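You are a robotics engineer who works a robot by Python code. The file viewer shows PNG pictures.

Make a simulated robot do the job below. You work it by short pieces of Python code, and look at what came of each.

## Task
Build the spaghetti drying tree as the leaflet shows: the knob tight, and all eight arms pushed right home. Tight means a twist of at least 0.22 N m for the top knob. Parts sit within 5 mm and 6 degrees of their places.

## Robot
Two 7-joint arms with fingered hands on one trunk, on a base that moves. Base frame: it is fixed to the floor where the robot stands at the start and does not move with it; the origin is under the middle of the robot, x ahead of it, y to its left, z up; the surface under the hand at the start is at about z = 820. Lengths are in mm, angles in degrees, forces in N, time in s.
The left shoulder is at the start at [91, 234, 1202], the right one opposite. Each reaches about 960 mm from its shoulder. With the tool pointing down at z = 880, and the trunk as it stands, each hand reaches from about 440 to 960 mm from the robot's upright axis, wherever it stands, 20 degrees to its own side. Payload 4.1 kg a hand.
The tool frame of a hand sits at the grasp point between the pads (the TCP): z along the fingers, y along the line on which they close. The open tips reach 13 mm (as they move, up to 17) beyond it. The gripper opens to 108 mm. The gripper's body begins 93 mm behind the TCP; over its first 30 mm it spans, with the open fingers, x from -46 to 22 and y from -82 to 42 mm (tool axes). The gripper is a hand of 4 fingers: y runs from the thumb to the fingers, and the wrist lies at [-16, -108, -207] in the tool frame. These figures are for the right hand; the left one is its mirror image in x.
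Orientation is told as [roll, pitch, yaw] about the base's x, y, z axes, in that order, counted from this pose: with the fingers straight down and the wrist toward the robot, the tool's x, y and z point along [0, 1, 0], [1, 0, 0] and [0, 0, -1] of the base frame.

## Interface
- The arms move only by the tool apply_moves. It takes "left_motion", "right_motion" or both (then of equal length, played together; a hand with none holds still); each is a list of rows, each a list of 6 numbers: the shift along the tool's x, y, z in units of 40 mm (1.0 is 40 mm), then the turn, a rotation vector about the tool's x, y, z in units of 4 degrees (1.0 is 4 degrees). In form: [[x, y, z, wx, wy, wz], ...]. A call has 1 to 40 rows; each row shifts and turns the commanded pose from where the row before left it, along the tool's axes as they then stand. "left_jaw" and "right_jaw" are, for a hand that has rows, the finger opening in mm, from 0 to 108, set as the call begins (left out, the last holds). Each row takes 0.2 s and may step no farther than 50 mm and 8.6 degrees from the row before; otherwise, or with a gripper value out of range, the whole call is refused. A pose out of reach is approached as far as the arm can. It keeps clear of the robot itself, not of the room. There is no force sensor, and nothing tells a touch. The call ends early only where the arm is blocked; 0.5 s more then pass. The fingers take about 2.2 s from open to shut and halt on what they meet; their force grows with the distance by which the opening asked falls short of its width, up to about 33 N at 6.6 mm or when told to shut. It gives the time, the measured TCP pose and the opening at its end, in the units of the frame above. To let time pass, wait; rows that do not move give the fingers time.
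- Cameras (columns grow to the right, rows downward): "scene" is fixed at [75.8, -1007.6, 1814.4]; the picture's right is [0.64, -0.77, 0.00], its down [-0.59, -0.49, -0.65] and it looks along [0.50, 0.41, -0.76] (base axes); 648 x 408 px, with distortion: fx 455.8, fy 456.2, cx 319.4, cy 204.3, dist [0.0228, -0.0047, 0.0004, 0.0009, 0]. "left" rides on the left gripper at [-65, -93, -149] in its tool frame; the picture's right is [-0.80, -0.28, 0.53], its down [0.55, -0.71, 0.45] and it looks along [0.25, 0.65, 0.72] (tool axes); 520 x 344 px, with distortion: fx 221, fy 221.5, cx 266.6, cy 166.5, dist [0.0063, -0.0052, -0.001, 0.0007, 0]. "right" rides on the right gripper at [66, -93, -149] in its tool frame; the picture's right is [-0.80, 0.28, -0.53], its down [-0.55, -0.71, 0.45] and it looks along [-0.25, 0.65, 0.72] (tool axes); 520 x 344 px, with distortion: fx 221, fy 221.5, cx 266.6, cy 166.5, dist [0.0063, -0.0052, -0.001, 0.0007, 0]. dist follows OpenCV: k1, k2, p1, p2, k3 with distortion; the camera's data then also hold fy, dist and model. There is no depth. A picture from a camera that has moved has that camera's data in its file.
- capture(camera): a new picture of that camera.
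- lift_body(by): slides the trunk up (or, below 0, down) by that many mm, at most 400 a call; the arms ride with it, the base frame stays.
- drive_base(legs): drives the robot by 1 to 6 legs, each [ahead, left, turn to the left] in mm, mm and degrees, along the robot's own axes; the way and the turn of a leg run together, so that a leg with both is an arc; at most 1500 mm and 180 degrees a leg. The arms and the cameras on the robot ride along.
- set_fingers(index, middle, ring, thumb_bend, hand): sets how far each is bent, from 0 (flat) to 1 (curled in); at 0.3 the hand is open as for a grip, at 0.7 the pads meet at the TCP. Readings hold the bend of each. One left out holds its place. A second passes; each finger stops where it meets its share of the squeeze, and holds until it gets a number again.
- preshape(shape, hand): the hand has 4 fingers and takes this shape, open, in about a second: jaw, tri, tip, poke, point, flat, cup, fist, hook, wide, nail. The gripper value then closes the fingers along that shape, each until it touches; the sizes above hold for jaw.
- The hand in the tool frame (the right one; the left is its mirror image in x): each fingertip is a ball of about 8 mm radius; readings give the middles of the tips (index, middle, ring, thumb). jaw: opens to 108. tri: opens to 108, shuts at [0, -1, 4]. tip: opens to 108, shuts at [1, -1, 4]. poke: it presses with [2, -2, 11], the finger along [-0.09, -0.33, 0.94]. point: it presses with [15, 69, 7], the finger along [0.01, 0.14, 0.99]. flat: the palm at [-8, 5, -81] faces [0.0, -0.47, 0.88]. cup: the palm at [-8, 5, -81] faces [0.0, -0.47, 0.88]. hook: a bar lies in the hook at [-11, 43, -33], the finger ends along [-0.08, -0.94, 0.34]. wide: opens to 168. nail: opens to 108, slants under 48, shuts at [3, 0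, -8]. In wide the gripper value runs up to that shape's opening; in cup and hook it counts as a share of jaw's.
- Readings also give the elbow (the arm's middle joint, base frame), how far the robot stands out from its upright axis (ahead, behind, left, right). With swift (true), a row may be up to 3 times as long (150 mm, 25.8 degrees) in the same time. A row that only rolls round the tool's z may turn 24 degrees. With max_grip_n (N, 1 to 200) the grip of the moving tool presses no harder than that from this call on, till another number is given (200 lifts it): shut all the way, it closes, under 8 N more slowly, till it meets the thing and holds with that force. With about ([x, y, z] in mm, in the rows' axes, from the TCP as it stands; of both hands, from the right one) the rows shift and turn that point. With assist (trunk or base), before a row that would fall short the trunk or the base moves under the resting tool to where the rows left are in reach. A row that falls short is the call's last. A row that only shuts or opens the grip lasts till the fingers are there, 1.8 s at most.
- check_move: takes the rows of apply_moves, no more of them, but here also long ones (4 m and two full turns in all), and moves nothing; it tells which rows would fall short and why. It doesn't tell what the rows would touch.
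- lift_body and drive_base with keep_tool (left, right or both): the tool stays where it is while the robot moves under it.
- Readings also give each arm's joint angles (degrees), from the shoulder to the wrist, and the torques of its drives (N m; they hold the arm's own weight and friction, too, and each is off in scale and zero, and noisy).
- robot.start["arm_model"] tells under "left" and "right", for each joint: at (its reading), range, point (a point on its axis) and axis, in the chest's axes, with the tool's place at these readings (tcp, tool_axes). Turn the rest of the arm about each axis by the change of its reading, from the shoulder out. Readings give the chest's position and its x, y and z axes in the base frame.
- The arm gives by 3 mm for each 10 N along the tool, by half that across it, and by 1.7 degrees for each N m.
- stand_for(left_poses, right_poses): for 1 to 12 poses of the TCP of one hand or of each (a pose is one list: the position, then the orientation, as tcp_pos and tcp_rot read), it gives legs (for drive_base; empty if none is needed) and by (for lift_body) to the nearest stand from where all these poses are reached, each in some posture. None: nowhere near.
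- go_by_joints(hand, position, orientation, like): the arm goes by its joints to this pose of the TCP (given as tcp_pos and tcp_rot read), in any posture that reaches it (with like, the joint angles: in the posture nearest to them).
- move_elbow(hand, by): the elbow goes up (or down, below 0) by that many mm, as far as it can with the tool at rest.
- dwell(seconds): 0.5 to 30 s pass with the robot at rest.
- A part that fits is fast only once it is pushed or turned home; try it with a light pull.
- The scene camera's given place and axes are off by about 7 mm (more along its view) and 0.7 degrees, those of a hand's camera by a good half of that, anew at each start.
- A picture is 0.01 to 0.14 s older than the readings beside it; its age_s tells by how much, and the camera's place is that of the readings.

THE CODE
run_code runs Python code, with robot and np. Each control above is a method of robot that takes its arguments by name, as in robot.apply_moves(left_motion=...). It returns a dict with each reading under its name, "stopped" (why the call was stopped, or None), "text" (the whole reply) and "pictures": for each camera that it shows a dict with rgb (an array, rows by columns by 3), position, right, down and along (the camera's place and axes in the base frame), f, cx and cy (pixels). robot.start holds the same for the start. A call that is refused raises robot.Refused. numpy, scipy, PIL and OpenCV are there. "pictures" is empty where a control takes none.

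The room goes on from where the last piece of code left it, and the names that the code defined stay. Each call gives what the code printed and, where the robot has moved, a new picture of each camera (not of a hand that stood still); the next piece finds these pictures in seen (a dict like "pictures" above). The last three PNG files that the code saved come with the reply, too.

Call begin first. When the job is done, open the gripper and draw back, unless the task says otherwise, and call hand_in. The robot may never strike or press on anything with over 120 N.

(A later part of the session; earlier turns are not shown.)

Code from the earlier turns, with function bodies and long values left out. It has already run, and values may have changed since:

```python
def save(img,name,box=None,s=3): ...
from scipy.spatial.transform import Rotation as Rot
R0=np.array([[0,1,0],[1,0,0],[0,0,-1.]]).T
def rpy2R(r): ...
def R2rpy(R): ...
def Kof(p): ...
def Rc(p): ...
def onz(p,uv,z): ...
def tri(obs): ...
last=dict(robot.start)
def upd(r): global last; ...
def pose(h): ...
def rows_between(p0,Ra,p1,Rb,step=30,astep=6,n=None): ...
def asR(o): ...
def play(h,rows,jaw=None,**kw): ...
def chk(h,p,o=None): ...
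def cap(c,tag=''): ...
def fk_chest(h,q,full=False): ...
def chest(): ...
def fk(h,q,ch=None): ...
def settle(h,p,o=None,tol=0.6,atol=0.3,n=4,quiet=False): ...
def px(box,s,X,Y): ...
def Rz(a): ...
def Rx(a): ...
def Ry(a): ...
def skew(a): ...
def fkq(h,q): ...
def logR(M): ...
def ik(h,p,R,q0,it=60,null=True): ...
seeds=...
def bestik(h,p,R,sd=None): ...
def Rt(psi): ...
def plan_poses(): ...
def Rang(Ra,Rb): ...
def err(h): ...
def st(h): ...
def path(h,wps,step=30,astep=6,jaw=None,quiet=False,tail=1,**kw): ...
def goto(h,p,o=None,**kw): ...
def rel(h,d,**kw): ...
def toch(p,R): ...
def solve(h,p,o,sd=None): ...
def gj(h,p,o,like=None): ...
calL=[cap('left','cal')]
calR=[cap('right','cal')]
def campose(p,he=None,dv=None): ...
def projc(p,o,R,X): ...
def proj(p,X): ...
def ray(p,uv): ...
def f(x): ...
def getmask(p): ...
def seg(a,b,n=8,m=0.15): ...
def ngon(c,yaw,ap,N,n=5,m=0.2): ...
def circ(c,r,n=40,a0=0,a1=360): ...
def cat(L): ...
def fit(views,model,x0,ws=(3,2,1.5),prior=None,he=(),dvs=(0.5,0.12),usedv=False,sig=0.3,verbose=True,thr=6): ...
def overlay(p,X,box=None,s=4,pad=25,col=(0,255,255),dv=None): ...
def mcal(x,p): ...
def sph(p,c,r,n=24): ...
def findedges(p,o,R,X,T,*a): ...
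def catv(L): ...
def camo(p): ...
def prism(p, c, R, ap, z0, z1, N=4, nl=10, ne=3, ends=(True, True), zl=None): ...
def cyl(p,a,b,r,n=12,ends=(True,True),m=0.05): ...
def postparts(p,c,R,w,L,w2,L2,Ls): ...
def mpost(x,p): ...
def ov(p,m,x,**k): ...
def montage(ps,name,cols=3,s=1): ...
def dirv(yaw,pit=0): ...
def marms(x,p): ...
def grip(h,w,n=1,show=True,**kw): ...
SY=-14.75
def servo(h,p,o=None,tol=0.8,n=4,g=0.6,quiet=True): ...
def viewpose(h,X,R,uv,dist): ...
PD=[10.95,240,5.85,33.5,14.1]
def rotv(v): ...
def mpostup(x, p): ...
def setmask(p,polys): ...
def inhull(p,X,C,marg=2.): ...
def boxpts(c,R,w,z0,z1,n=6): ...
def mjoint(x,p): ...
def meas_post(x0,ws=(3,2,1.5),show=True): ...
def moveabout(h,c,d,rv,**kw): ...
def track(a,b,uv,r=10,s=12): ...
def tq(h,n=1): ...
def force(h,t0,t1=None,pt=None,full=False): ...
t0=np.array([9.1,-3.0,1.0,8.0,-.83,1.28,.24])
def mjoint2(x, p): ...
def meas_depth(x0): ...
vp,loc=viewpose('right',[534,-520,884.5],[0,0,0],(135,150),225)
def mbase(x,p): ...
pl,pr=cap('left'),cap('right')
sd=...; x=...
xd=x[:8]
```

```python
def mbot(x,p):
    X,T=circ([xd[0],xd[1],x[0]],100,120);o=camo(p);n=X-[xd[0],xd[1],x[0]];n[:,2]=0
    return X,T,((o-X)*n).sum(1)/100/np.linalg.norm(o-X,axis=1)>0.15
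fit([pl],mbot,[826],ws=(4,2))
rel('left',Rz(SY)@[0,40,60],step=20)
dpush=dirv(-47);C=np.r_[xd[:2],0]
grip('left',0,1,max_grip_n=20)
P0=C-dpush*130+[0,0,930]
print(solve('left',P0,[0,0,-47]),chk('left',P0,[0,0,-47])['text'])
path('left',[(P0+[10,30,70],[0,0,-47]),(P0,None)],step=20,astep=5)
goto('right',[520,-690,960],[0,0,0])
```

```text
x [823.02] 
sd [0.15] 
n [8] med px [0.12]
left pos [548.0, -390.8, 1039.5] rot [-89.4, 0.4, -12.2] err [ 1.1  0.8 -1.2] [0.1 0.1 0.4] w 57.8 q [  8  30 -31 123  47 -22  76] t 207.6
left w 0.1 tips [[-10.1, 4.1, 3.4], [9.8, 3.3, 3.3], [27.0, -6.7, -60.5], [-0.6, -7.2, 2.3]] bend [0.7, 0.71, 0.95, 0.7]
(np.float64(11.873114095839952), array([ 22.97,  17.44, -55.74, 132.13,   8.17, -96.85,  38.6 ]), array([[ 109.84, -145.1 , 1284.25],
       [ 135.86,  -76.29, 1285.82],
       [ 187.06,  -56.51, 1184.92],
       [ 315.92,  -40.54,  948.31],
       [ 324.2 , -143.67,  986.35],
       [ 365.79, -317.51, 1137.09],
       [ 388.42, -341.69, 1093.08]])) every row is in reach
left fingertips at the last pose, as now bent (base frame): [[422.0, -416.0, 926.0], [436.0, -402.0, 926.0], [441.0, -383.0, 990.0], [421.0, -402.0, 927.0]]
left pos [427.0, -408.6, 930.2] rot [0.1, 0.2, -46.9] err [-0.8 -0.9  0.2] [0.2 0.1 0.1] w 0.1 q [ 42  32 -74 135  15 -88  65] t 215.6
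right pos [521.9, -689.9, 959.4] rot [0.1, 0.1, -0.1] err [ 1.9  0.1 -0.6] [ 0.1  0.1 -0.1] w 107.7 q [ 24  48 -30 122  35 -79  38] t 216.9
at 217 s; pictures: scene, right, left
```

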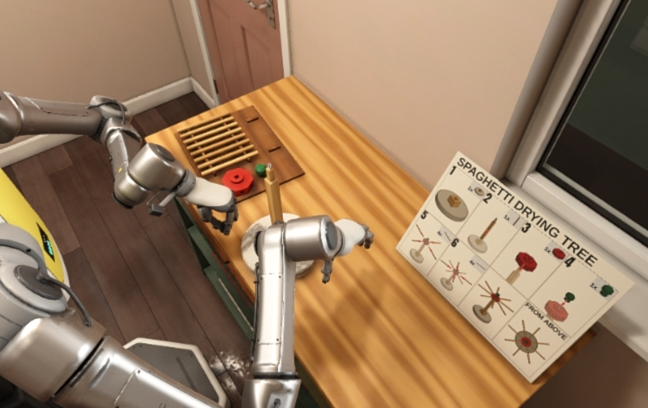

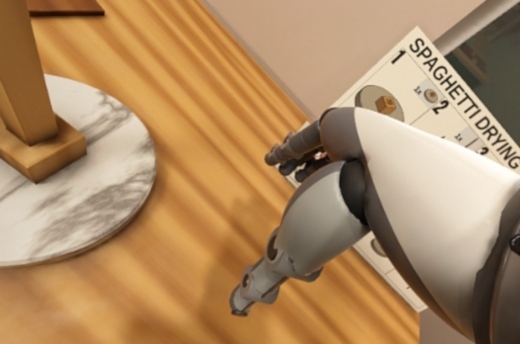

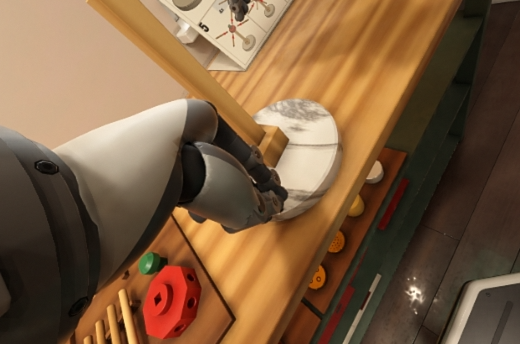

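```python
goto('left',np.r_[P0[:2],843],step=12,tail=2);t0=tq('left',2)
for k in range(6):
    rel('left',dpush*(12 if k==0 else 7.5),step=2.5,tail=1,quiet=True);F=force('left',t0);print(last['left_tcp_pos'],F,last['left_fingertips'][:2])
    if np.linalg.norm(F)>32: break
pr=cap('right')
x,sd=fit([pr],mjoint2,np.r_[xd[:2]+dpush[:2]*22,884.5,-9.6,34.5,0,0,0],ws=(9,6,4,3,2,1.5),prior=[8,8,.3,4,.1,.3,.3,.3],verbose=False);print(x[:8],sd[:8])
montage([ov(pr,mjoint2,x[:8],s=2.5,box=(0,0,240,300))],'a.png',1)
```

```text
left pos [429.1, -407.4, 842.0] rot [0.1, 0.2, -46.9] err [ 1.3  0.3 -1. ] [0.2 0.1 0.1] w 0.1 q [ 35  32 -79 124   7 -76  63] t 219.4
[435.1, -415.8, 842.8] [ 0.22 -1.1  -0.45] [[-9.5, 5.2, 4.6], [10.0, -6.3, -0.6]]
[439.1, -419.6, 843.5] [  6.28 -10.29  -2.33] [[-10.6, 3.9, 4.0], [10.9, -7.7, -2.6]]
[439.5, -423.5, 844.7] [ 16.35 -13.92  -7.6 ] [[-9.0, 2.5, 3.6], [10.2, -9.3, -3.3]]
[449.8, -427.9, 844.2] [  8.39 -12.65  -4.63] [[-10.7, 0.7, 3.2], [10.2, -9.3, -3.3]]
[452.2, -434.0, 844.3] [ 14.92 -15.58  -7.95] [[-10.2, 1.2, 3.9], [11.2, -11.2, -3.2]]
[456.8, -440.2, 845.2] [ 15.61 -14.89  -8.38] [[-10.2, 1.2, 3.9], [11.0, -11.7, -3.9]]
[ 534.63 -517.09  884.32   -8.46   34.5    -0.13    0.14   -0.31] [0.09 0.08 0.19 0.29 0.1  0.14 0.14 0.26]
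at 229 s; pictures: scene, left, a.png
```

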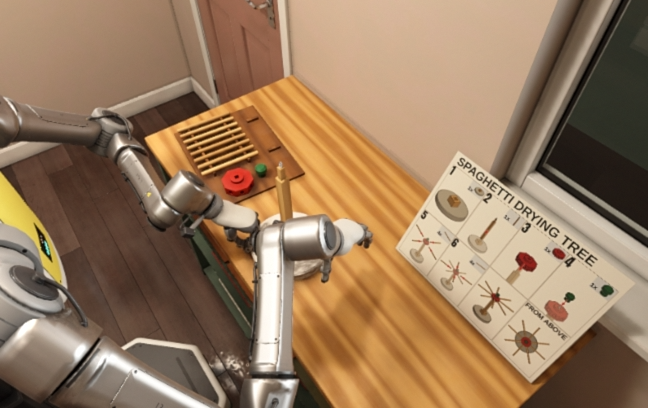

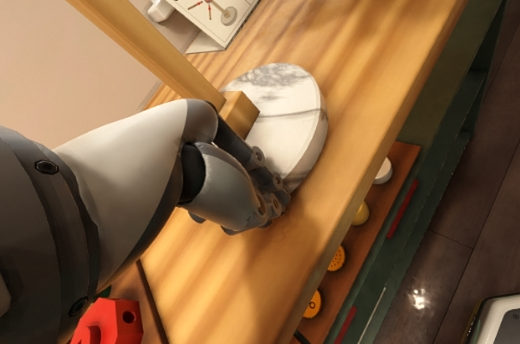

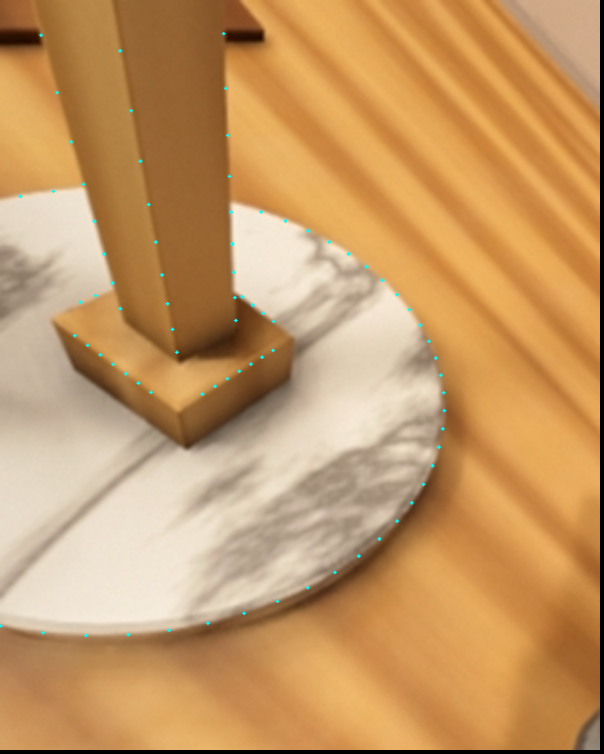

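```python
TREE=np.array([534.6,-517.1,884.5]);TY=-8.5
rel('left',-dpush*25,step=8);rel('left',[0,0,90],step=20)
HUB=np.array([600.5,-259.75,855]);HY=-27.85
upd(robot.preshape(shape='tri',hand='left'));grip('left',106,2)
path('left',[([520,-320,960],[0,0,-60]),(HUB+[0,0,60],[0,0,HY-45])],step=25)
def Rhold(yaw,tilt): return Rz(yaw)@Rx(90+tilt)@R0
Rh=Rhold(TY,12);print(Rh)
for s in seeds:
    m,q,pts=solve('right',np.r_[TREE[:2],1020],Rh,[s]);print(int(m),np.round(q),pts[3].round(),pts[5].round())
print(chk('right',np.r_[TREE[:2],1020]-Rh[:,2]*90,Rh)['text'])
pl=cap('left')
def hubparts(p,c,R,th=25.5,hole=True):
    # c: centre of the top face
    o=camo(p);out=prism(p,c,R,42.2,-th,0,N=8,nl=2,ne=5,ends=('f',True));top=(o-c)@R[:,2]>10;bot=(o-c)@R[:,2]<-th
    out+=[(a@R.T+c,b@R.T,top) for a,b in ngon([0,0,10],0,6.1,4,3,.3)]
    out+=[(a@R.T+c,b@R.T,bot) for a,b in ngon([0,0,-th],0,42.2,8,5,.2)]
    return out
def mhub(x,p): return catv(hubparts(p,x[:3],rotv([x[3],x[4],0])@Rz(x[5]),x[6]))
xh,_=fit([pl,calL[4],calL[5],calL[6],calR[3],calR[4],calR[6]],mhub,[600.5,-259.75,855,0,0,HY,25],prior=[3,3,1,.1,.1,2,3])
montage([ov(p,mhub,xh,s=4) for p in(pl,calL[5],calR[6])],'a.png',3)
```

```text
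left pos [443.6, -425.0, 843.6] rot [-0.1, 0.2, -46.9] err [-0.9  0.6  0.6] [0.1 0.2 0.1] w 0.1 q [ 37  30 -78 121   9 -76  63] t 230.1
left pos [445.6, -425.8, 932.7] rot [-0.1, 0.1, -46.9] err [ 1.1 -0.2 -0.3] [0.  0.1 0.1] w 0.1 q [ 43  31 -73 131  18 -87  64] t 231.8
left w 104.4 tips [[-9.4, 59.9, 4.0], [10.1, 60.6, 4.1], [26.6, -7.5, -59.7], [7.0, -59.7, 1.9]] bend [0.31, 0.3, 0.95, 0.33]
left pos [598.9, -259.6, 914.4] rot [-0.2, 0.0, -72.7] err [-1.6  0.1 -0.6] [-0.1  0.2  0.1] w 104.4 q [ 48  62 -68 118  61 -42  11] t 236.8
[[-0.03  0.99  0.14]
 [-0.21 -0.15  0.97]
 [ 0.98  0.    0.21]]
36 [  9.  28. -13. 107. 114. -35.  23.] [  56. -728.  954.] [ 398. -698.  961.]
37 [ 10.  32. -16. 107. 119. -31.  20.] [  59. -747.  966.] [ 398. -698.  961.]
42 [ 17.  43. -47.  99.  10.  24. 129.] [  80. -801. 1013.] [ 398. -698.  961.]
37 [ 28.  53. -64. 107.  51.  27.  97.] [ 115. -849. 1081.] [ 398. -698.  961.]
-7 [   9.    1.   10.   84.  -81.   65. -172.] [  96. -570.  912.] [ 398. -698.  961.]
every row is in reach
right fingertips at the last pose, as now bent (base frame): [[580.0, -611.0, 1011.0], [582.0, -607.0, 992.0], [582.0, -607.0, 974.0], [460.0, -592.0, 994.0]]
x [ 600.48 -259.71  854.9     0.14   -0.08  -27.91   25.43] 
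sd [0.03 0.03 0.05 0.07 0.07 0.12 0.13] 
n [52, 60, 67, 54, 80, 70, 71] med px [0.78, 0.08, 0.08, 0.07, 0.12, 0.15, 0.1]
at 237 s; pictures: scene, left, a.png
```

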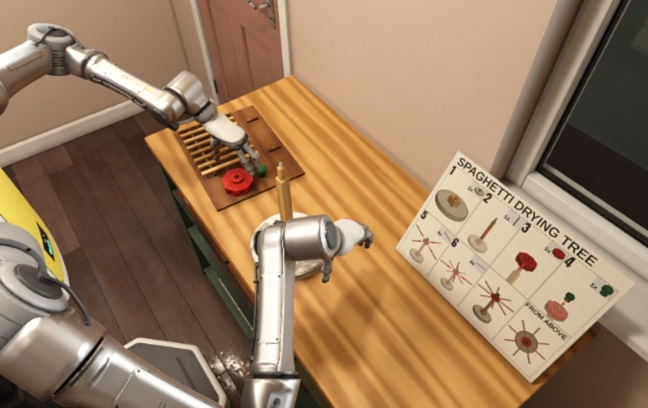

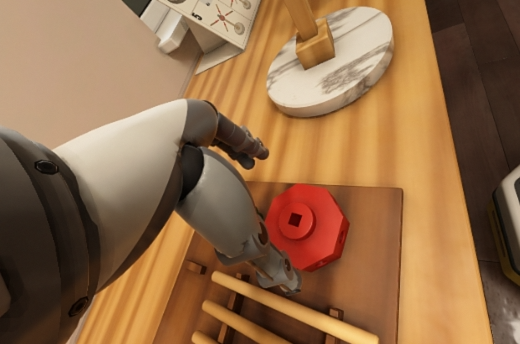

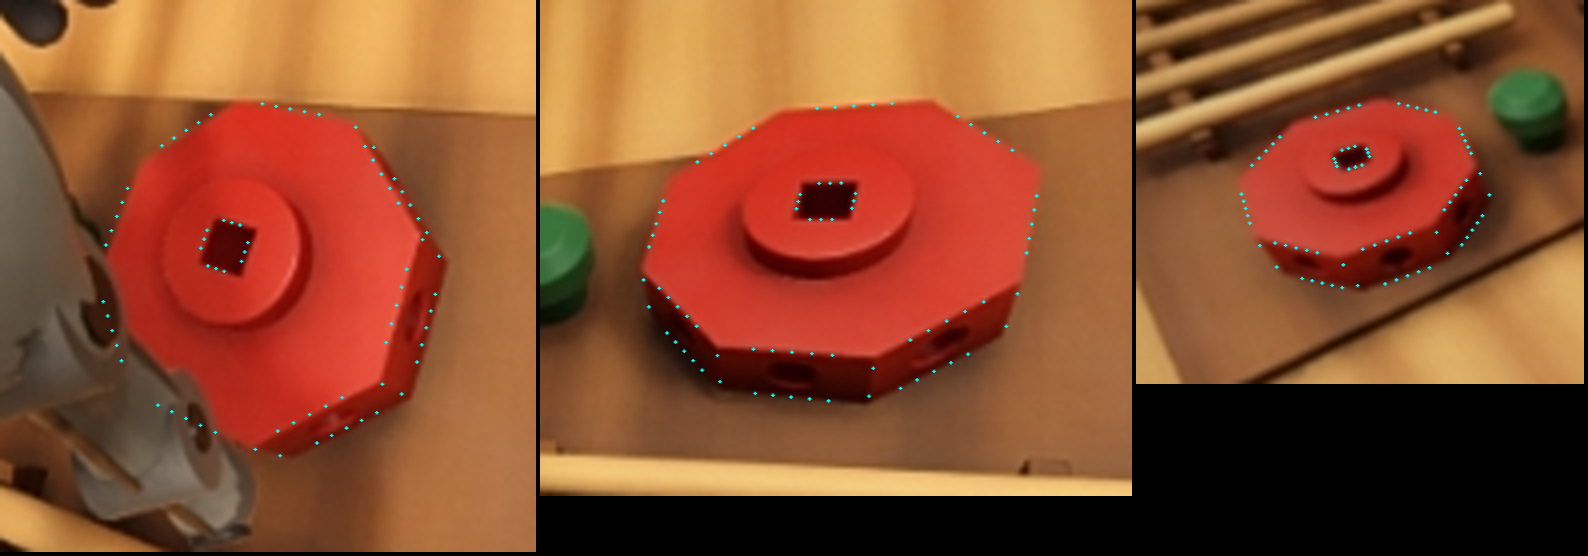

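```python
PH=np.r_[TREE[:2],1020]
path('right',[([510,-690,1000],None),(PH-Rh[:,2]*120,Rh),(PH-Rh[:,2]*60,None)],step=20,astep=5)
upd(robot.preshape(shape='tri',hand='right'));grip('right',80,2)
Rg=rpy2R([0,0,HY-45]);G=np.r_[HUB[:2],848]-2.5*Rg[:,0]
goto('left',G+[0,0,20],step=12,tail=1);e=err('left')[0]
goto('left',G-e*0.6,step=5,tail=2);print(pose('left')[0]-G)
grip('left',88,2,max_grip_n=10);grip('left',0,3,max_grip_n=10);grip('left',0,3,max_grip_n=18)
rel('left',[0,0,25],step=5,tail=2);print(last['left_fingertips'],last['right_elbow'])
```

```text
right pos [526.1, -574.9, 1008.6] rot [101.9, 0.2, -8.5] err [0.2 0.2 1.1] [-0.1  0.2  0. ] w 107.7 q [  6  20   2 104 109 -52  24] t 243.0
right w 78.5 tips [[8.7, 47.1, 4.7], [-9.3, 47.1, 4.3], [-27.4, -7.6, -59.2], [-5.4, -46.9, 3.6]] bend [0.4, 0.41, 0.95, 0.42]
left pos [599.0, -260.3, 866.8] rot [-0.2, 0.0, -72.6] err [ 0.9  0.2 -1.2] [-0.1  0.2  0.2] w 104.4 q [ 44  59 -69 114  57 -40   9] t 247.2
left pos [598.8, -259.1, 849.1] rot [-0.1, 0.0, -72.6] err [1.2 1.5 0.4] [-0.   0.1  0.2] w 104.4 q [ 43  58 -70 112  56 -39   8] t 248.5
[0.69 1.39 1.1 ]
left w 88.9 tips [[-9.7, 52.0, 4.4], [9.8, 52.2, 4.5], [26.6, -7.5, -59.7], [4.9, -51.0, 2.8]] bend [0.37, 0.37, 0.95, 0.37]
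left w 81.4 tips [[-9.0, 47.0, 4.0], [8.8, 48.1, 4.2], [26.3, -7.0, -65.1], [5.1, -48.3, 3.0]] bend [0.4, 0.4, 0.99, 0.39]
left w 78.8 tips [[-9.0, 47.0, 4.0], [8.8, 48.1, 4.2], [27.5, -3.9, -71.3], [4.5, -46.5, 3.1]] bend [0.41, 0.4, 1.0, 0.41]
left pos [599.0, -259.3, 872.9] rot [-0.2, 0.0, -72.6] err [ 1.4  1.3 -0.8] [-0.1  0.2  0.2] w 78.3 q [ 45  60 -69 115  58 -40   9] t 254.0
[[-9.0, 47.0, 4.0], [9.0, 46.2, 4.1], [27.5, -3.9, -71.3], [5.4, -46.6, 2.9]] [48.9, -681.9, 932.2]
at 254 s; pictures: scene, right, left
```

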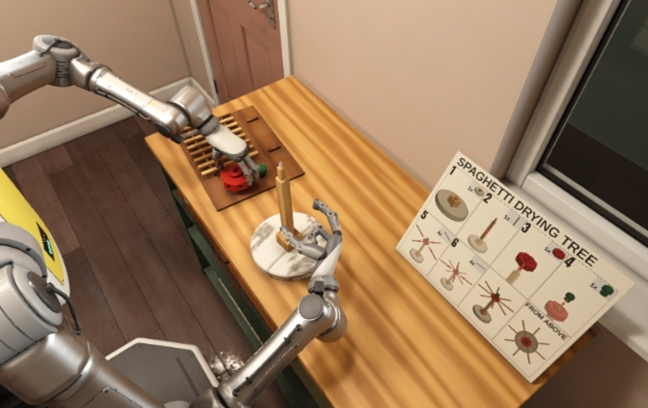

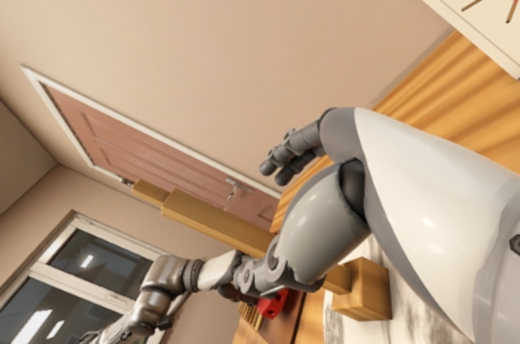

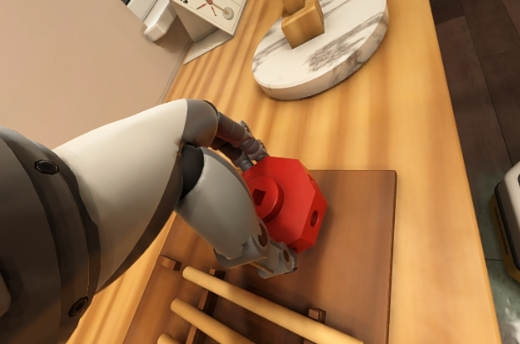

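```python
Rg2=rpy2R([0,0,TY-45])
path('left',[([600,-280,1120],None),(np.r_[TREE[:2],1185]+Rg2[:,0]*85,Rg2)],step=25,tail=2)
pl,pr=cap('left'),cap('right');montage([pl,pr],'a.png',2,1.5)
```

```text
left pos [604.3, -464.3, 1185.3] rot [0.0, 0.1, -53.4] err [1.4 2.2 0.3] [0.1 0.1 0.1] w 78.1 q [ 84  44 -64 114  67 -72  51] t 259.3
at 259 s; pictures: scene, left, a.png
```

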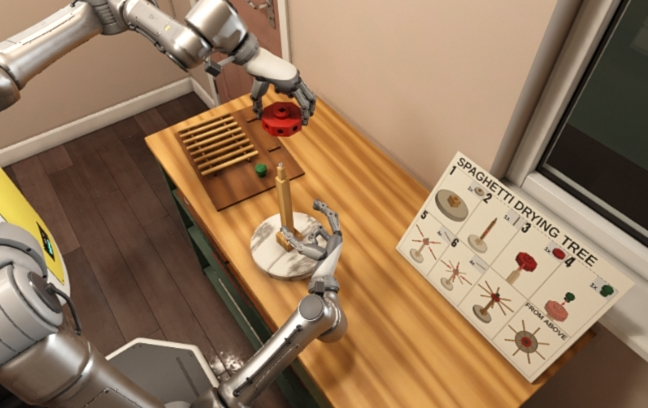

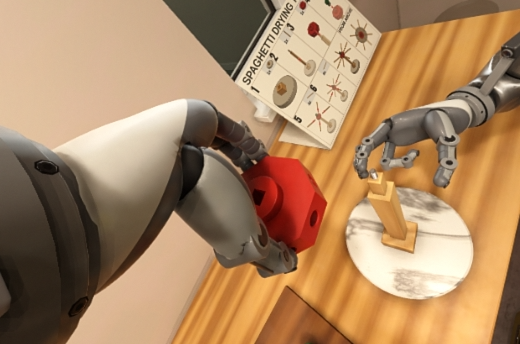

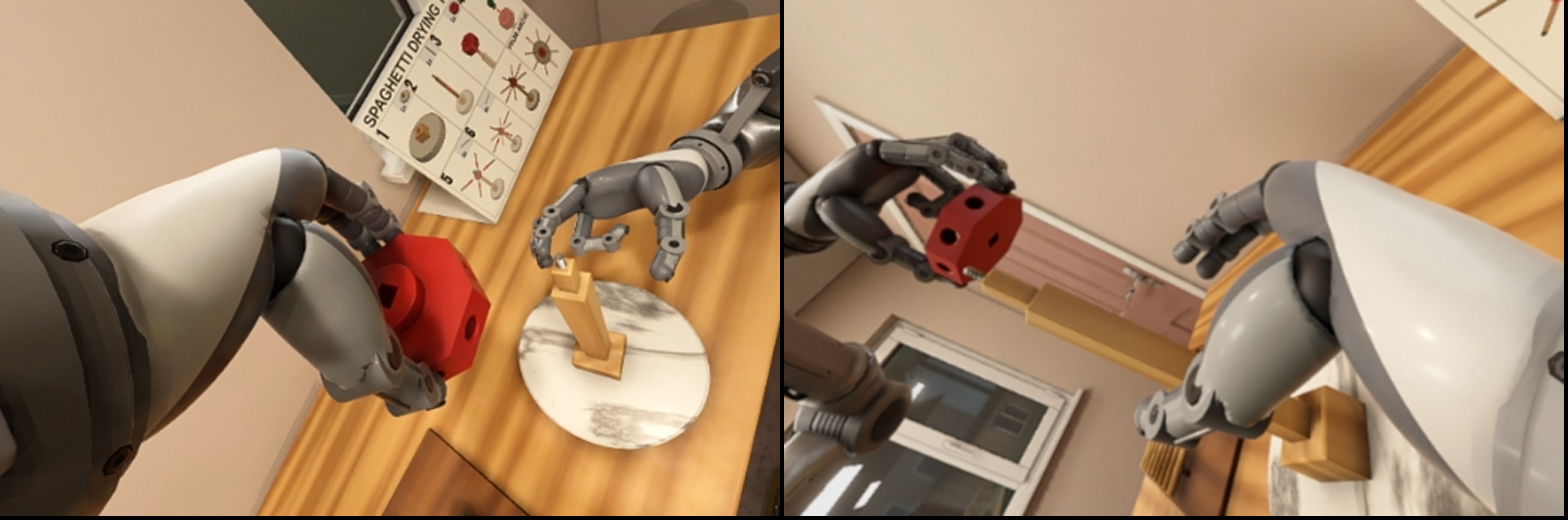

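```python
TH_=25.6;RH=6.3
def hubparts(p,c,R,th=TH_,rh=RH,zh=None,rb=19,sq=True):
    c=np.array(c,float);o=camo(p);zh=-th/2 if zh is None else zh
    out=prism(p,c,R,42.2,-th,0,N=8,nl=2,ne=5,ends=(True,True));top=(o-c)@R[:,2]>10;bot=(o-c)@R[:,2]<-th
    out+=[(a@R.T+c,b@R.T,top and sq) for a,b in ngon([0,0,10],0,6.1,4,3,.3)]
    out+=[(a@R.T+c,b@R.T,bot and sq) for a,b in ngon([0,0,-th],0,6.1,4,3,.3)]
    t=np.linspace(0,2*np.pi,10,endpoint=False)[:,None]
    for k in range(8):
        n=R@dirv(45*k);s=R@dirv(45*k+90);h=c+42.2*n+zh*R[:,2];v=(o-h)/np.linalg.norm(o-h)
        out.append((h+rh*(s*np.cos(t)+R[:,2]*np.sin(t)),-s*np.sin(t)+R[:,2]*np.cos(t),v@n>0.35))
    return out
def hubpts(c,R): return np.array([c+R@(45.7*dirv(22.5+45*k)+[0,0,z]) for k in range(8) for z in(0,-TH_)])
def Rof(x): return rotv([x[0],x[1],0])@Rz(x[2])
def cached(p,key,x,fn,tol=0.3):
    c=p.get(key)
    if c is None or len(c[0])!=len(x) or np.abs(c[0]-x).max()>tol: c=p[key]=(np.array(x),fn())
    return c[1]
def mhp(x,p):  # hub: x[0:6] ; post: shoulder centre x[6:9], tilt/yaw x[9:12]; hole radius, hole z
    Rh_=Rof(x[3:6]);Rp=Rof(x[9:12]);foot=x[6:9]-240*Rp[:,2]
    X,T,v=catv(hubparts(p,x[:3],Rh_,TH_,x[12],x[13]));X2,T2,v2=catv(postparts(p,foot,Rp,*PD))
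    def occ():
        o=camo(p);above=(o-x[:3])@Rh_[:,2]>0
        a=np.ones(len(X),bool);b=X2[:,2]>890
        if above: b&=~inhull(p,X2,hubpts(x[:3],Rh_),2)
        else:
            a&=~inhull(p,X,boxpts(foot,Rp,11,120,240),2)&~inhull(p,X,boxpts(foot,Rp,6,240,min(274,240+(x[2]-TH_-x[8]))),2)
            b&=X2[:,2]<x[2]-TH_-2
        return np.r_[a,b]
    return np.vstack([X,X2]),np.vstack([T,T2]),np.r_[v,v2]&cached(p,'_ohp',x,occ)
MH=[(0,120),(55,143),(130,106),(190,93),(217,98),(262,135),(270,158),(246,178),(266,220),(300,250),(300,275),(262,282),(243,264),(213,268),(175,219),(133,272),(68,344),(0,344)]
MR80=[(520,170),(355,101),(323,104),(255,160),(260,180),(290,190),(262,250),(230,268),(228,300),(252,305),(323,295),(370,239),(418,307),(467,344),(520,344)]
setmask(pl,[MH]);setmask(pr,[MR80])
t,R=pose('left');c0=t+2.5*R[:,0]+[0,0,6.5]
x0=np.r_[c0,0,0,TY,TREE[:2],1090,0,0,TY,6.3,-12.8]
x,sd=fit([pl,pr],mhp,x0,ws=(4,3,2,1.5),prior=[3,3,3,2,2,3,3,3,1,.3,.3,1,1,1],usedv=True,dvs=(0.7,0.2));print(x[14:])
pl['dv']=x[14:20];pr['dv']=x[20:26];xhp=x[:14]
print('hub in tool',R.T@(x[:3]-t))
montage([ov(pl,mhp,xhp,s=4,box=(235,140,430,270)),ov(pr,mhp,xhp,s=4,box=(80,110,280,260))],'a.png',2)
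```

```text
x [ 606.06 -463.11 1192.17    1.03    1.03   -9.32  534.86 -516.12 1090.39   -0.     -0.04   -7.76    6.03  -12.1 ] 
sd [0.57 0.56 0.53 0.19 0.18 0.21 0.52 0.58 0.48 0.16 0.13 0.34 0.08 0.14] 
n [113, 141] med px [0.2, 0.16]
[-0.19  0.37  0.65 -0.13  0.03  0.06  0.19 -0.41 -0.86  0.09  0.1  -0.16]
hub in tool [ 2.12  0.08 -6.87]
at 259 s; pictures: a.png
```

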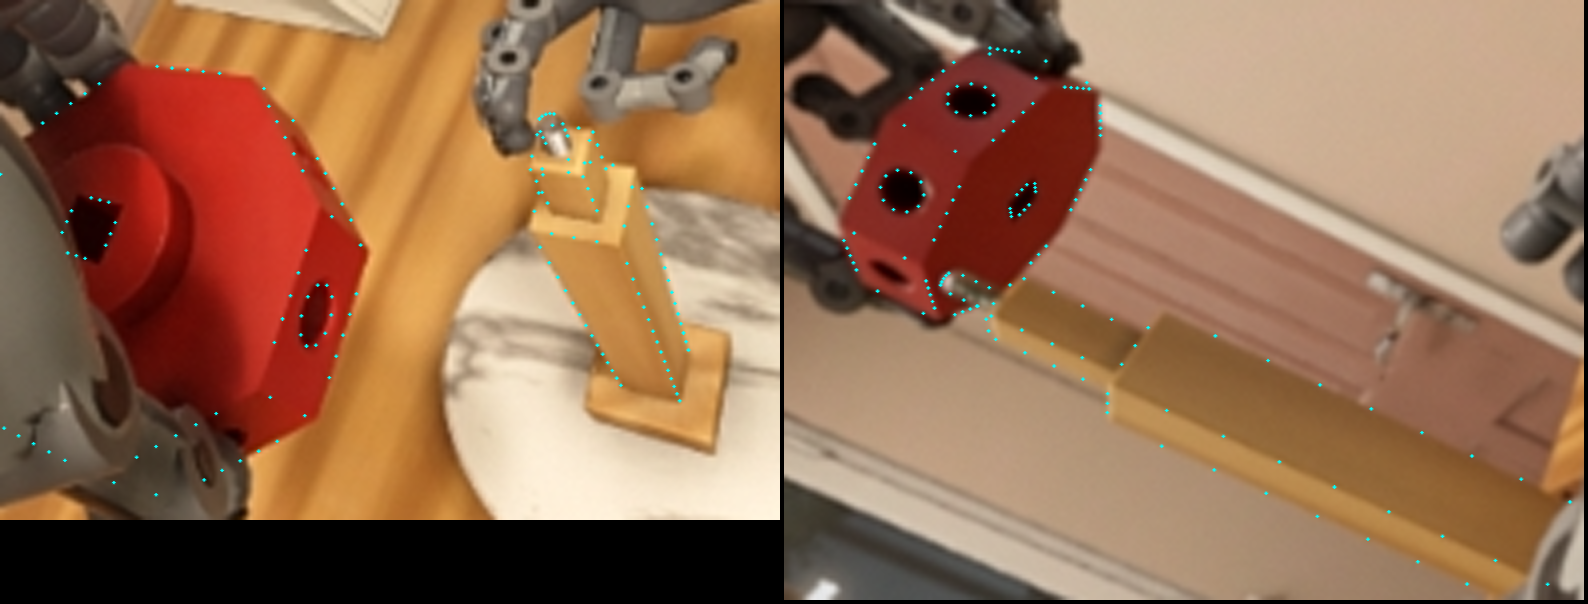

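```python
TH_=24.4
def align_rv(Ra,Rb): return np.degrees(Rot.from_matrix(Rb@Ra.T).as_rotvec())
def meas_hub(x0,ws=(3,2,1.5)):
    pl,pr=cap('left'),cap('right');setmask(pl,[MH]);setmask(pr,[MR80])
    x,sd=fit([pl,pr],mhp,x0,ws=ws,prior=[3,3,3,2,2,3,1,1,1,.3,.3,.7,.05,.05],usedv=True,dvs=(0.7,0.2),verbose=False)
    pl['dv']=x[14:20];pr['dv']=x[20:26];x=x[:14]
    b=x[:3]-TH_*Rof(x[3:6])[:,2];print('hub',x[:6],'post',x[6:12]);print('hub bottom - shoulder',b-x[6:9],'dyaw',x[5]-x[11],'sd',sd[[0,1,6,7]])
    c=proj(pr,b)[0].astype(int)
    montage([ov(pl,mhp,x,s=4,box=(225,140,400,290)),ov(pr,mhp,x,s=5,box=(max(0,c[0]-70),c[1]-70,c[0]+90,c[1]+70))],'a.png',2);return x
def hub_to(x,h,**kw):
    tgt=x[6:9]+[0,0,h+TH_];moveabout('left',x[:3],tgt-x[:3],align_rv(Rof(x[3:6]),Rof(x[9:12])),**kw)
    y=x.copy();y[:3]=tgt;y[3:6]=x[9:12];return y
xhp[12:]=[6.1,-12.2];xhp[11]=-8.1
y=hub_to(xhp,65,step=15,tail=2);y=meas_hub(y)
y=hub_to(y,52,step=5,tail=2);y=meas_hub(y)
y=hub_to(y,38,step=4,tail=2);y=meas_hub(y)
```

```text
left pos [530.9, -518.4, 1171.3] rot [0.3, -1.1, -52.3] err [-1.   1.3 -1.3] [ 0.3  0.2 -0. ] w 78.1 q [ 86  36 -67 119  60 -77  65] t 261.4
hub [ 534.42 -518.01 1178.61    0.39    0.16   -7.97] post [ 534.6  -516.6  1089.88    0.15    0.03   -8.57]
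hub bottom - shoulder [-0.25 -1.24 64.33] dyaw 0.5967559396266608 sd [0.5  0.5  0.48 0.5 ]
left pos [532.2, -518.1, 1159.0] rot [0.4, -1.5, -52.8] err [ 0.1  0.2 -1.3] [ 0.3 -0.   0.1] w 78.1 q [ 85  36 -68 119  58 -76  65] t 262.9
hub [ 534.6  -516.88 1166.38    0.15   -0.02   -8.6 ] post [ 534.84 -516.67 1090.15    0.23    0.06   -8.69]
hub bottom - shoulder [-0.24 -0.15 51.82] dyaw 0.08848671005759634 sd [0.49 0.5  0.48 0.5 ]
left pos [532.7, -517.3, 1143.7] rot [0.4, -1.5, -52.8] err [ 0.3  0.8 -2.8] [ 0.2 -0.1  0.2] w 78.1 q [ 83  35 -69 120  56 -75  65] t 264.6
hub [ 535.21 -516.56 1150.87    0.26    0.47   -8.37] post [ 534.86 -517.23 1090.25    0.23    0.05   -8.75]
hub bottom - shoulder [ 0.15  0.78 36.22] dyaw 0.3800168893465621 sd [0.49 0.49 0.48 0.5 ]
at 265 s; pictures: scene, left, a.png
```

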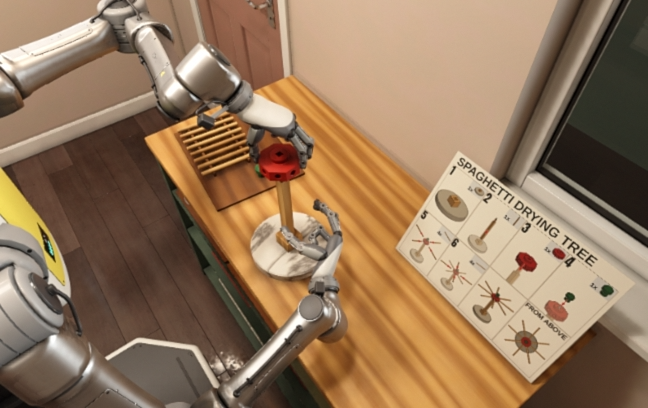

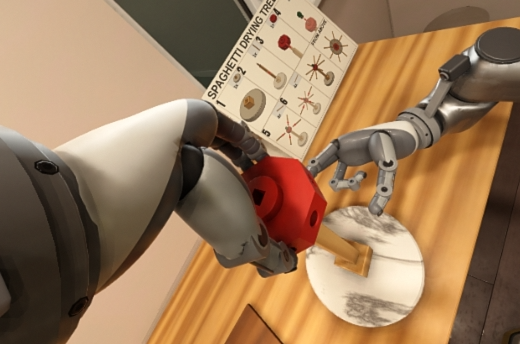

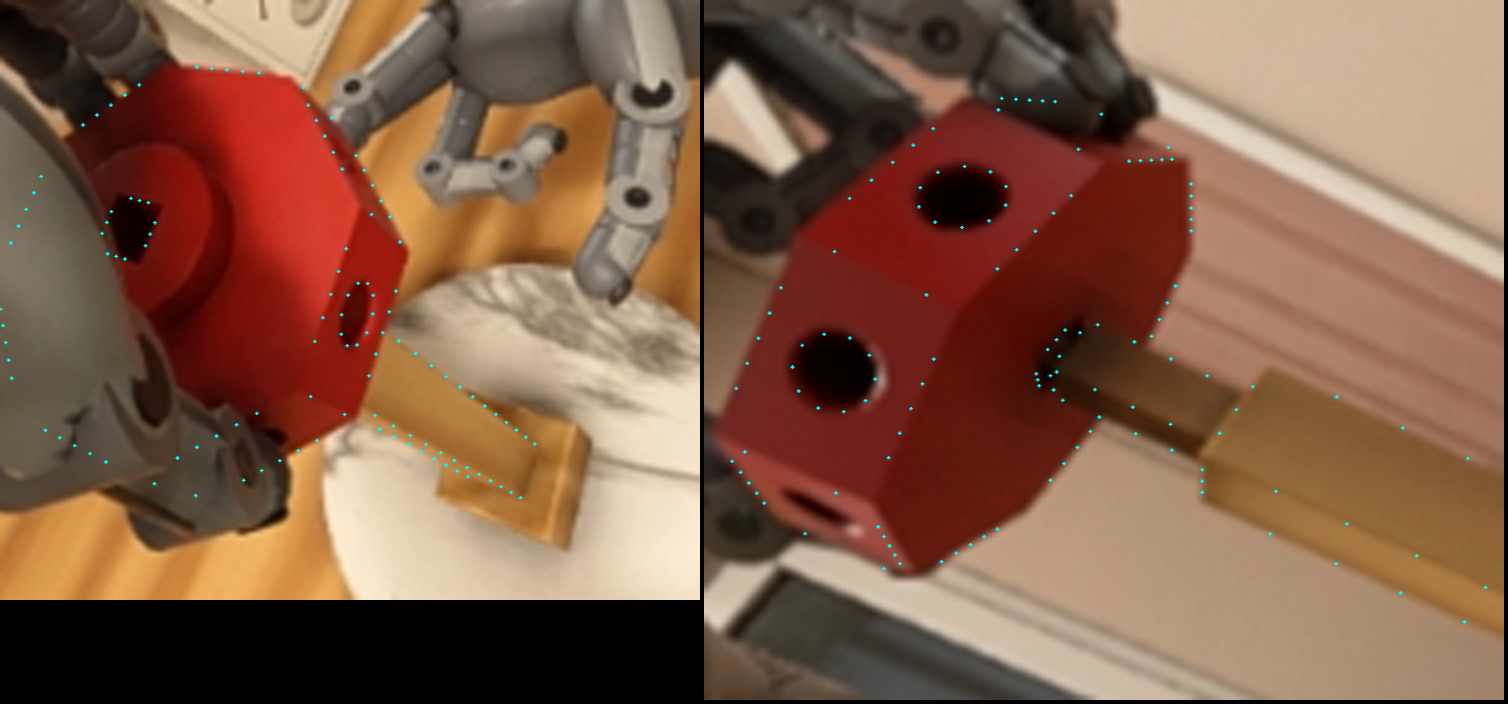

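```python
rel('left',[0,-0.4,-0.5],step=1,tail=1,quiet=True);t0=tq('left',3)
for k in range(14):
    rel('left',[0,0,-2 if k<4 else -4],step=1 if k<4 else 2,tail=1,quiet=True);F=force('left',t0);print(last['left_tcp_pos'],err('left')[0].round(1),F)
    if F[2]<-6: break
t=pose('left')[0];y[2]=t[2]+7;y=meas_hub(y)
```

```text
[533.3, -517.7, 1142.6] [ 0.9  0.8 -1.4] [-0.58  0.35  0.69]
[533.1, -518.0, 1140.4] [ 0.7  0.5 -1.6] [0.29 0.24 0.41]
[533.5, -518.2, 1137.9] [ 1.1  0.3 -2.1] [-0.4   0.45  0.73]
[533.2, -518.0, 1136.1] [ 0.8  0.5 -1.9] [-0.2   0.65  0.22]
[534.5, -517.9, 1133.8] [ 2.1  0.6 -0.2] [-0.6   0.51  0.52]
[533.9, -518.7, 1130.3] [ 1.5 -0.2  0.3] [-0.36  0.45  0.9 ]
[532.6, -516.9, 1125.6] [ 0.2  1.6 -0.4] [-0.23 -0.06 -0.13]
[533.4, -518.2, 1120.5] [ 1.   0.3 -1.5] [-0.65  0.89  1.02]
[533.5, -517.6, 1116.2] [ 1.1  0.9 -1.8] [-0.95  0.77  1.7 ]
[531.9, -517.7, 1113.0] [-0.5  0.8 -1. ] [-1.18  1.04  1.39]
[533.6, -517.1, 1108.4] [ 1.2  1.4 -1.6] [-1.54  1.38  1.25]
[532.5, -518.4, 1108.0] [0.1 0.1 2. ] [-1.48  1.73 -4.36]
[534.1, -519.3, 1107.3] [ 1.7 -0.8  5.3] [ -0.9    0.83 -11.86]
hub [ 534.43 -517.62 1115.99    1.19    0.56   -8.51] post [ 534.11 -518.42 1090.25    0.32   -0.02   -8.79]
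hub bottom - shoulder [0.09 1.3  1.35] dyaw 0.2778205112609893 sd [0.48 0.49 0.5  0.51]
at 280 s; pictures: scene, left, a.png
```

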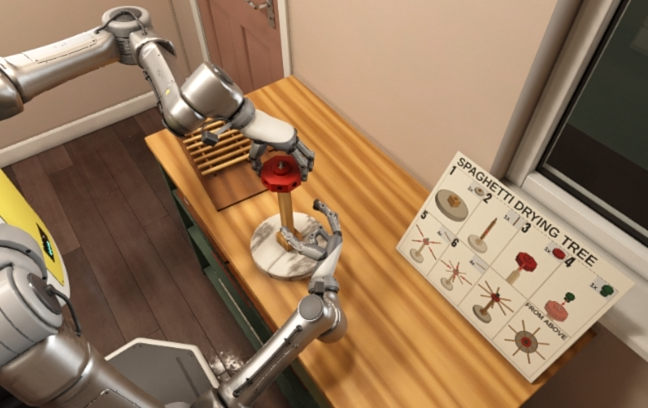

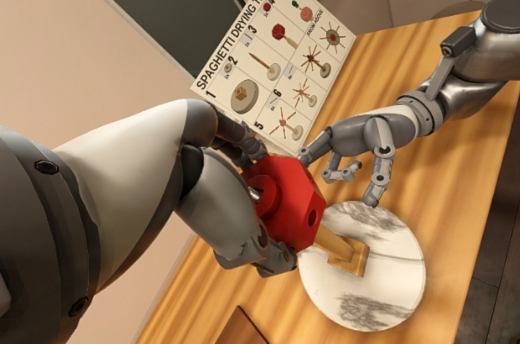

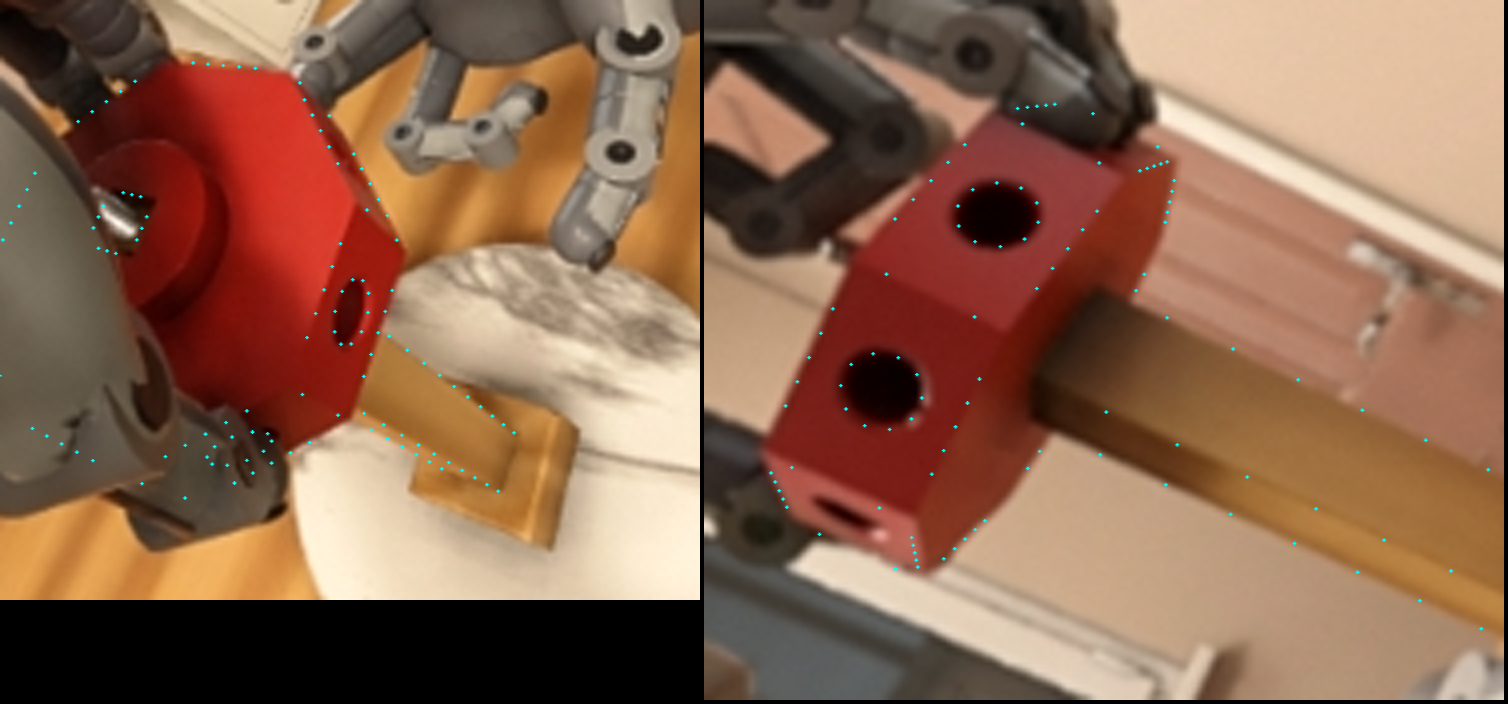

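```python
rel('left',[0,0,4],step=2,tail=1);grip('left',106,3)
rel('left',[0,0,70],step=15)
pa=cap('left');pb=cap('right')
KN=np.array([671,-284.3,861.5])
path('left',[([640,-330,1170],None),(viewpose('left',KN,[0,0,-45],(380,170),230)[0],[0,0,-45])],step=30,tail=2)
pl=cap('left')
def mknob(x,p):
    cx,cy,z1,r1,z2,r2,z3,r3,z4=x;o=camo(p);out=[circ([cx,cy,z1],r1,16),circ([cx,cy,z2],r2,24)]
    az=np.degrees(np.arctan2(o[1]-cy,o[0]-cx))
    out+=[circ([cx,cy,z3],r2,10,az-70,az+84),circ([cx,cy,z4],r3,6,az-50,az+70)+((np.hypot(o[0]-cx,o[1]-cy)/(o[2]-z4))>0.6,)]
    return catv(out)
kv=[pl,calL[4],calL[5],calL[6],calL[8],calR[2],calR[4],calR[5]]
xk,_=fit(kv,mknob,[671.3,-284.5,862,9.5,857,15,846,10,829.5],ws=(2.5,2,1.5,1.2),thr=4)
montage([ov(p,mknob,xk,s=8,pad=10) for p in kv],'a.png',4)
```

```text
left pos [533.7, -517.2, 1106.8] rot [0.3, -1.7, -52.9] err [1.3 1.3 0.8] [ 0.  -0.1  0.1] w 75.1 q [ 80  34 -71 119  50 -74  66] t 280.9
left w 104.3 tips [[-9.5, 60.1, 3.7], [9.5, 59.7, 4.0], [26.5, -7.2, -60.3], [7.4, -60.6, 2.6]] bend [0.31, 0.31, 0.95, 0.31]
left pos [531.9, -518.6, 1174.7] rot [0.4, -1.6, -52.9] err [-0.5 -0.1 -1.3] [ 0.1 -0.2  0.1] w 104.3 q [ 86  36 -67 119  60 -77  64] t 284.2
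left pos [738.0, -218.4, 915.7] rot [-0.2, 0.0, -45.0] err [0.4 1.2 1.2] [-0.1  0.1  0. ] w 104.2 q [ 52  59 -68 100  55 -42  30] t 289.2
x [ 672.27 -283.95  866.15   10.82  859.73   16.57  847.9    12.08  829.5 ] 
sd [0.04 0.04 0.11 0.05 0.08 0.03 0.14 0.31 0.47] 
n [42, 43, 50, 51, 51, 44, 49, 41] med px [0.18, 0.23, 0.16, 0.13, 0.11, 0.1, 0.16, 0.15]
at 289 s; pictures: scene, left, a.png
```

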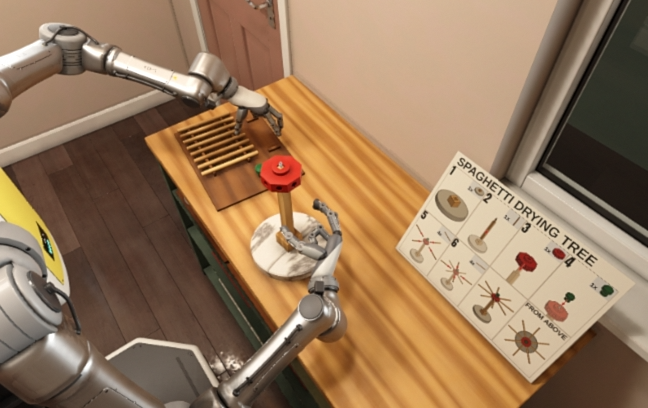

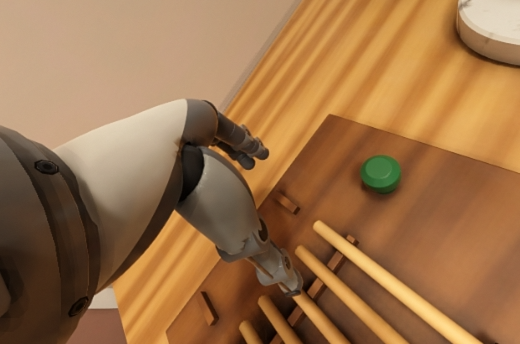

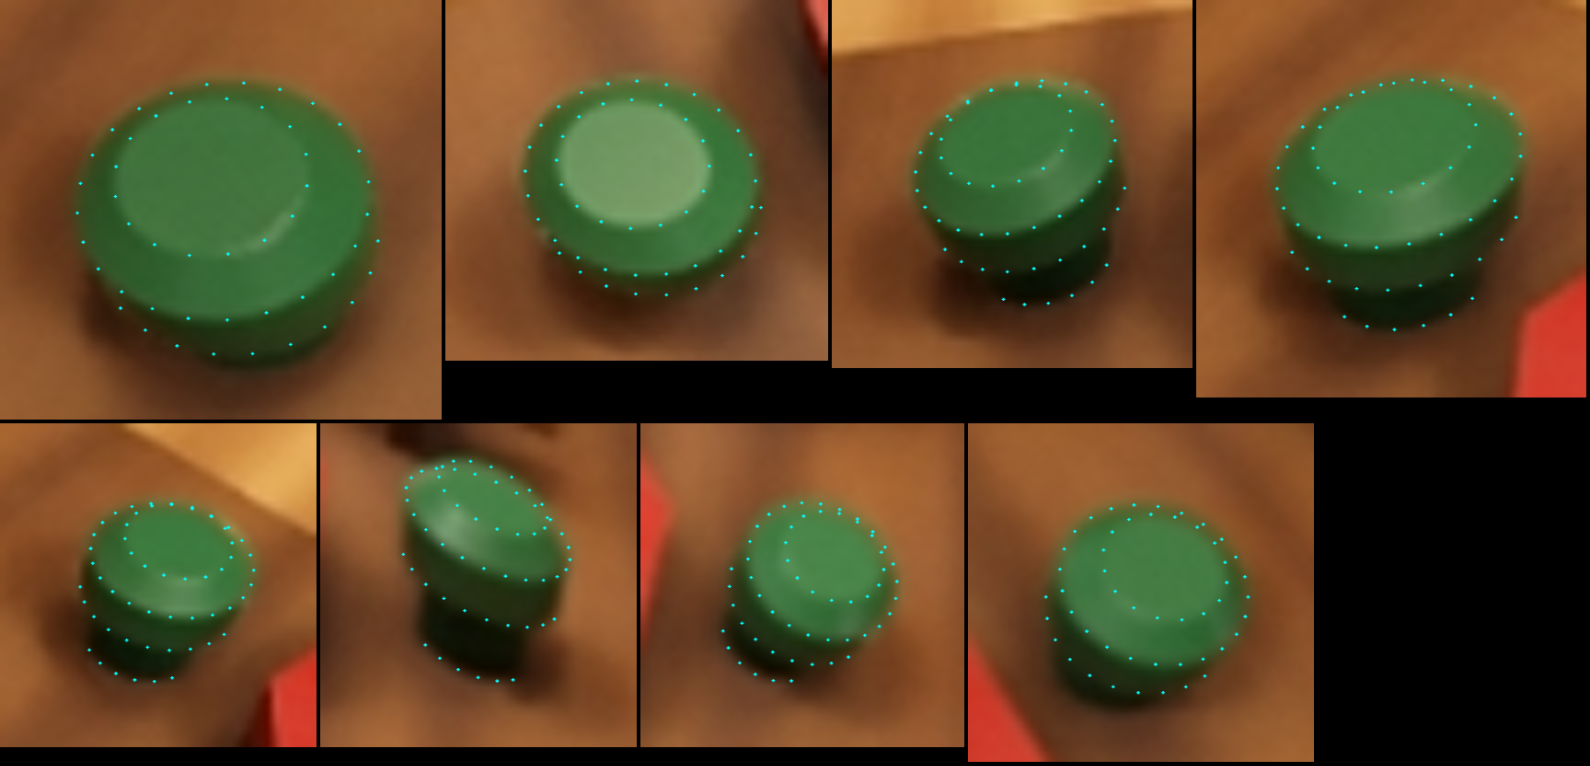

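```python
KN=np.array([xk[0],xk[1],858.]);Rk=rpy2R([0,0,-45]);G=KN-1.0*Rk[:,1]-0.7*Rk[:,0]
grip('left',56,1)
goto('left',G+[0,0,40],step=20);goto('left',G+[0,0,15],step=8,tail=1);e=err('left')[0]
goto('left',G-e*0.6,step=5,tail=2);print(pose('left')[0]-G)
grip('left',38,2,max_grip_n=8);grip('left',0,3,max_grip_n=8);grip('left',0,3,max_grip_n=14)
rel('left',[0,0,25],step=5,tail=2);print(last['left_fingertips'])
path('left',[([650,-300,1130],None),(np.r_[TREE[:2],1200]+[20,60,0],[0,0,-30])],step=25,tail=2)
pl,pr=cap('left'),cap('right');montage([pl,pr],'a.png',2,1.5)
q=np.array(last['left_joint angles'])
for sg in(1,-1):
    qq=q.copy()
    for yaw in np.arange(-30,-30+sg*150,sg*15):
        qq,e_,m,pts=ik('left',*toch(np.r_[TREE[:2],1160],rpy2R([0,0,yaw])),qq,30);print(yaw,round(e_,1),int(m),qq.round())
        if e_>2: break
```

```text
left w 57.9 tips [[-9.0, 37.4, 5.4], [10.0, 36.1, 4.0], [26.5, -7.2, -60.3], [3.3, -36.3, 3.9]] bend [0.48, 0.49, 0.95, 0.49]
left pos [670.9, -285.3, 897.3] rot [-0.2, 0.0, -45.0] err [-0.2 -1.6 -0.7] [-0.1  0.1  0. ] w 56.5 q [ 48  53 -68 108  40 -50  44] t 292.2
left pos [671.7, -284.0, 874.3] rot [0.0, 0.1, -45.0] err [ 0.6 -0.3  1.3] [0.1 0.1 0. ] w 56.5 q [ 47  52 -69 106  38 -48  44] t 293.3
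left pos [671.4, -283.7, 856.7] rot [-0.1, 0.0, -45.0] err [ 0.7 -0.1 -0.5] [-0.1  0.1  0. ] w 56.5 q [ 46  51 -69 104  36 -46  44] t 294.6
[ 0.33  0.04 -1.3 ]
left w 37.0 tips [[-9.7, 26.1, 4.0], [10.4, 25.8, 3.3], [27.2, -8.0, -59.2], [2.3, -26.7, 2.5]] bend [0.56, 0.56, 0.95, 0.57]
left w 27.7 tips [[-9.5, 20.3, 3.1], [8.9, 21.8, 3.7], [27.1, -7.1, -65.9], [0.8, -22.7, 3.9]] bend [0.6, 0.6, 0.99, 0.6]
left w 25.3 tips [[-9.0, 20.3, 4.4], [9.4, 20.2, 3.6], [27.1, -5.0, -72.0], [1.0, -21.9, 2.4]] bend [0.61, 0.6, 1.0, 0.6]
left pos [670.4, -284.1, 881.9] rot [-0.1, 0.0, -45.0] err [-0.3 -0.5 -0.3] [-0.1  0.1  0. ] w 25.2 q [ 47  53 -69 107  38 -49  44] t 300.4
[[-9.0, 20.3, 4.4], [9.4, 20.2, 3.6], [27.1, -5.0, -72.0], [1.0, -21.9, 2.4]]
left pos [553.7, -456.7, 1200.5] rot [0.3, 0.1, -29.8] err [-0.9  0.4  0.5] [ 0.3 -0.1  0.2] w 24.6 q [ 86  39 -63 123  60 -93  83] t 305.7
-30 0.0 25 [100.  35. -84. 118.  61. -77.  95.]
-15 0.0 27 [110.  32. -94. 117.  67. -77. 113.]
0 0.0 30 [117.  27. -99. 113.  76. -79. 126.]
15 0.0 34 [ 122.   23. -102.  108.   87.  -81.  136.]
30 0.0 27 [ 127.   18. -106.  102.   99.  -82.  144.]
45 0.0 22 [ 131.   12. -110.   94.  112.  -83.  150.]
60 0.0 17 [ 133.    7. -114.   85.  125.  -86.  155.]
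75 0.0 12 [ 133.    3. -118.   75.  136.  -91.  160.]
90 0.0 5 [ 131.   -0. -121.   66.  145.  -97.  167.]
105 3.4 0 [ 130.   -4. -127.   56.  157. -101.  172.]
-30 0.0 25 [100.  35. -84. 118.  61. -77.  95.]
-45 0.0 25 [ 99.  38. -85. 119.  61. -65.  80.]
-60 0.0 26 [ 97.  40. -84. 117.  66. -56.  62.]
-75 0.0 29 [ 96.  41. -81. 114.  76. -50.  41.]
-90 0.0 34 [ 95.  41. -78. 110.  90. -48.  15.]
-105 0.0 40 [ 92.  39. -73. 103. 104. -54.  -9.]
-120 0.0 48 [ 90.  35. -67.  96. 113. -63. -30.]
-135 0.0 41 [ 90.  31. -64.  87. 120. -74. -48.]
-150 0.0 31 [ 92.  26. -64.  79. 126. -83. -64.]
-165 0.0 23 [ 96.  22. -68.  70. 131. -92. -80.]
at 306 s; pictures: scene, left, a.png
```

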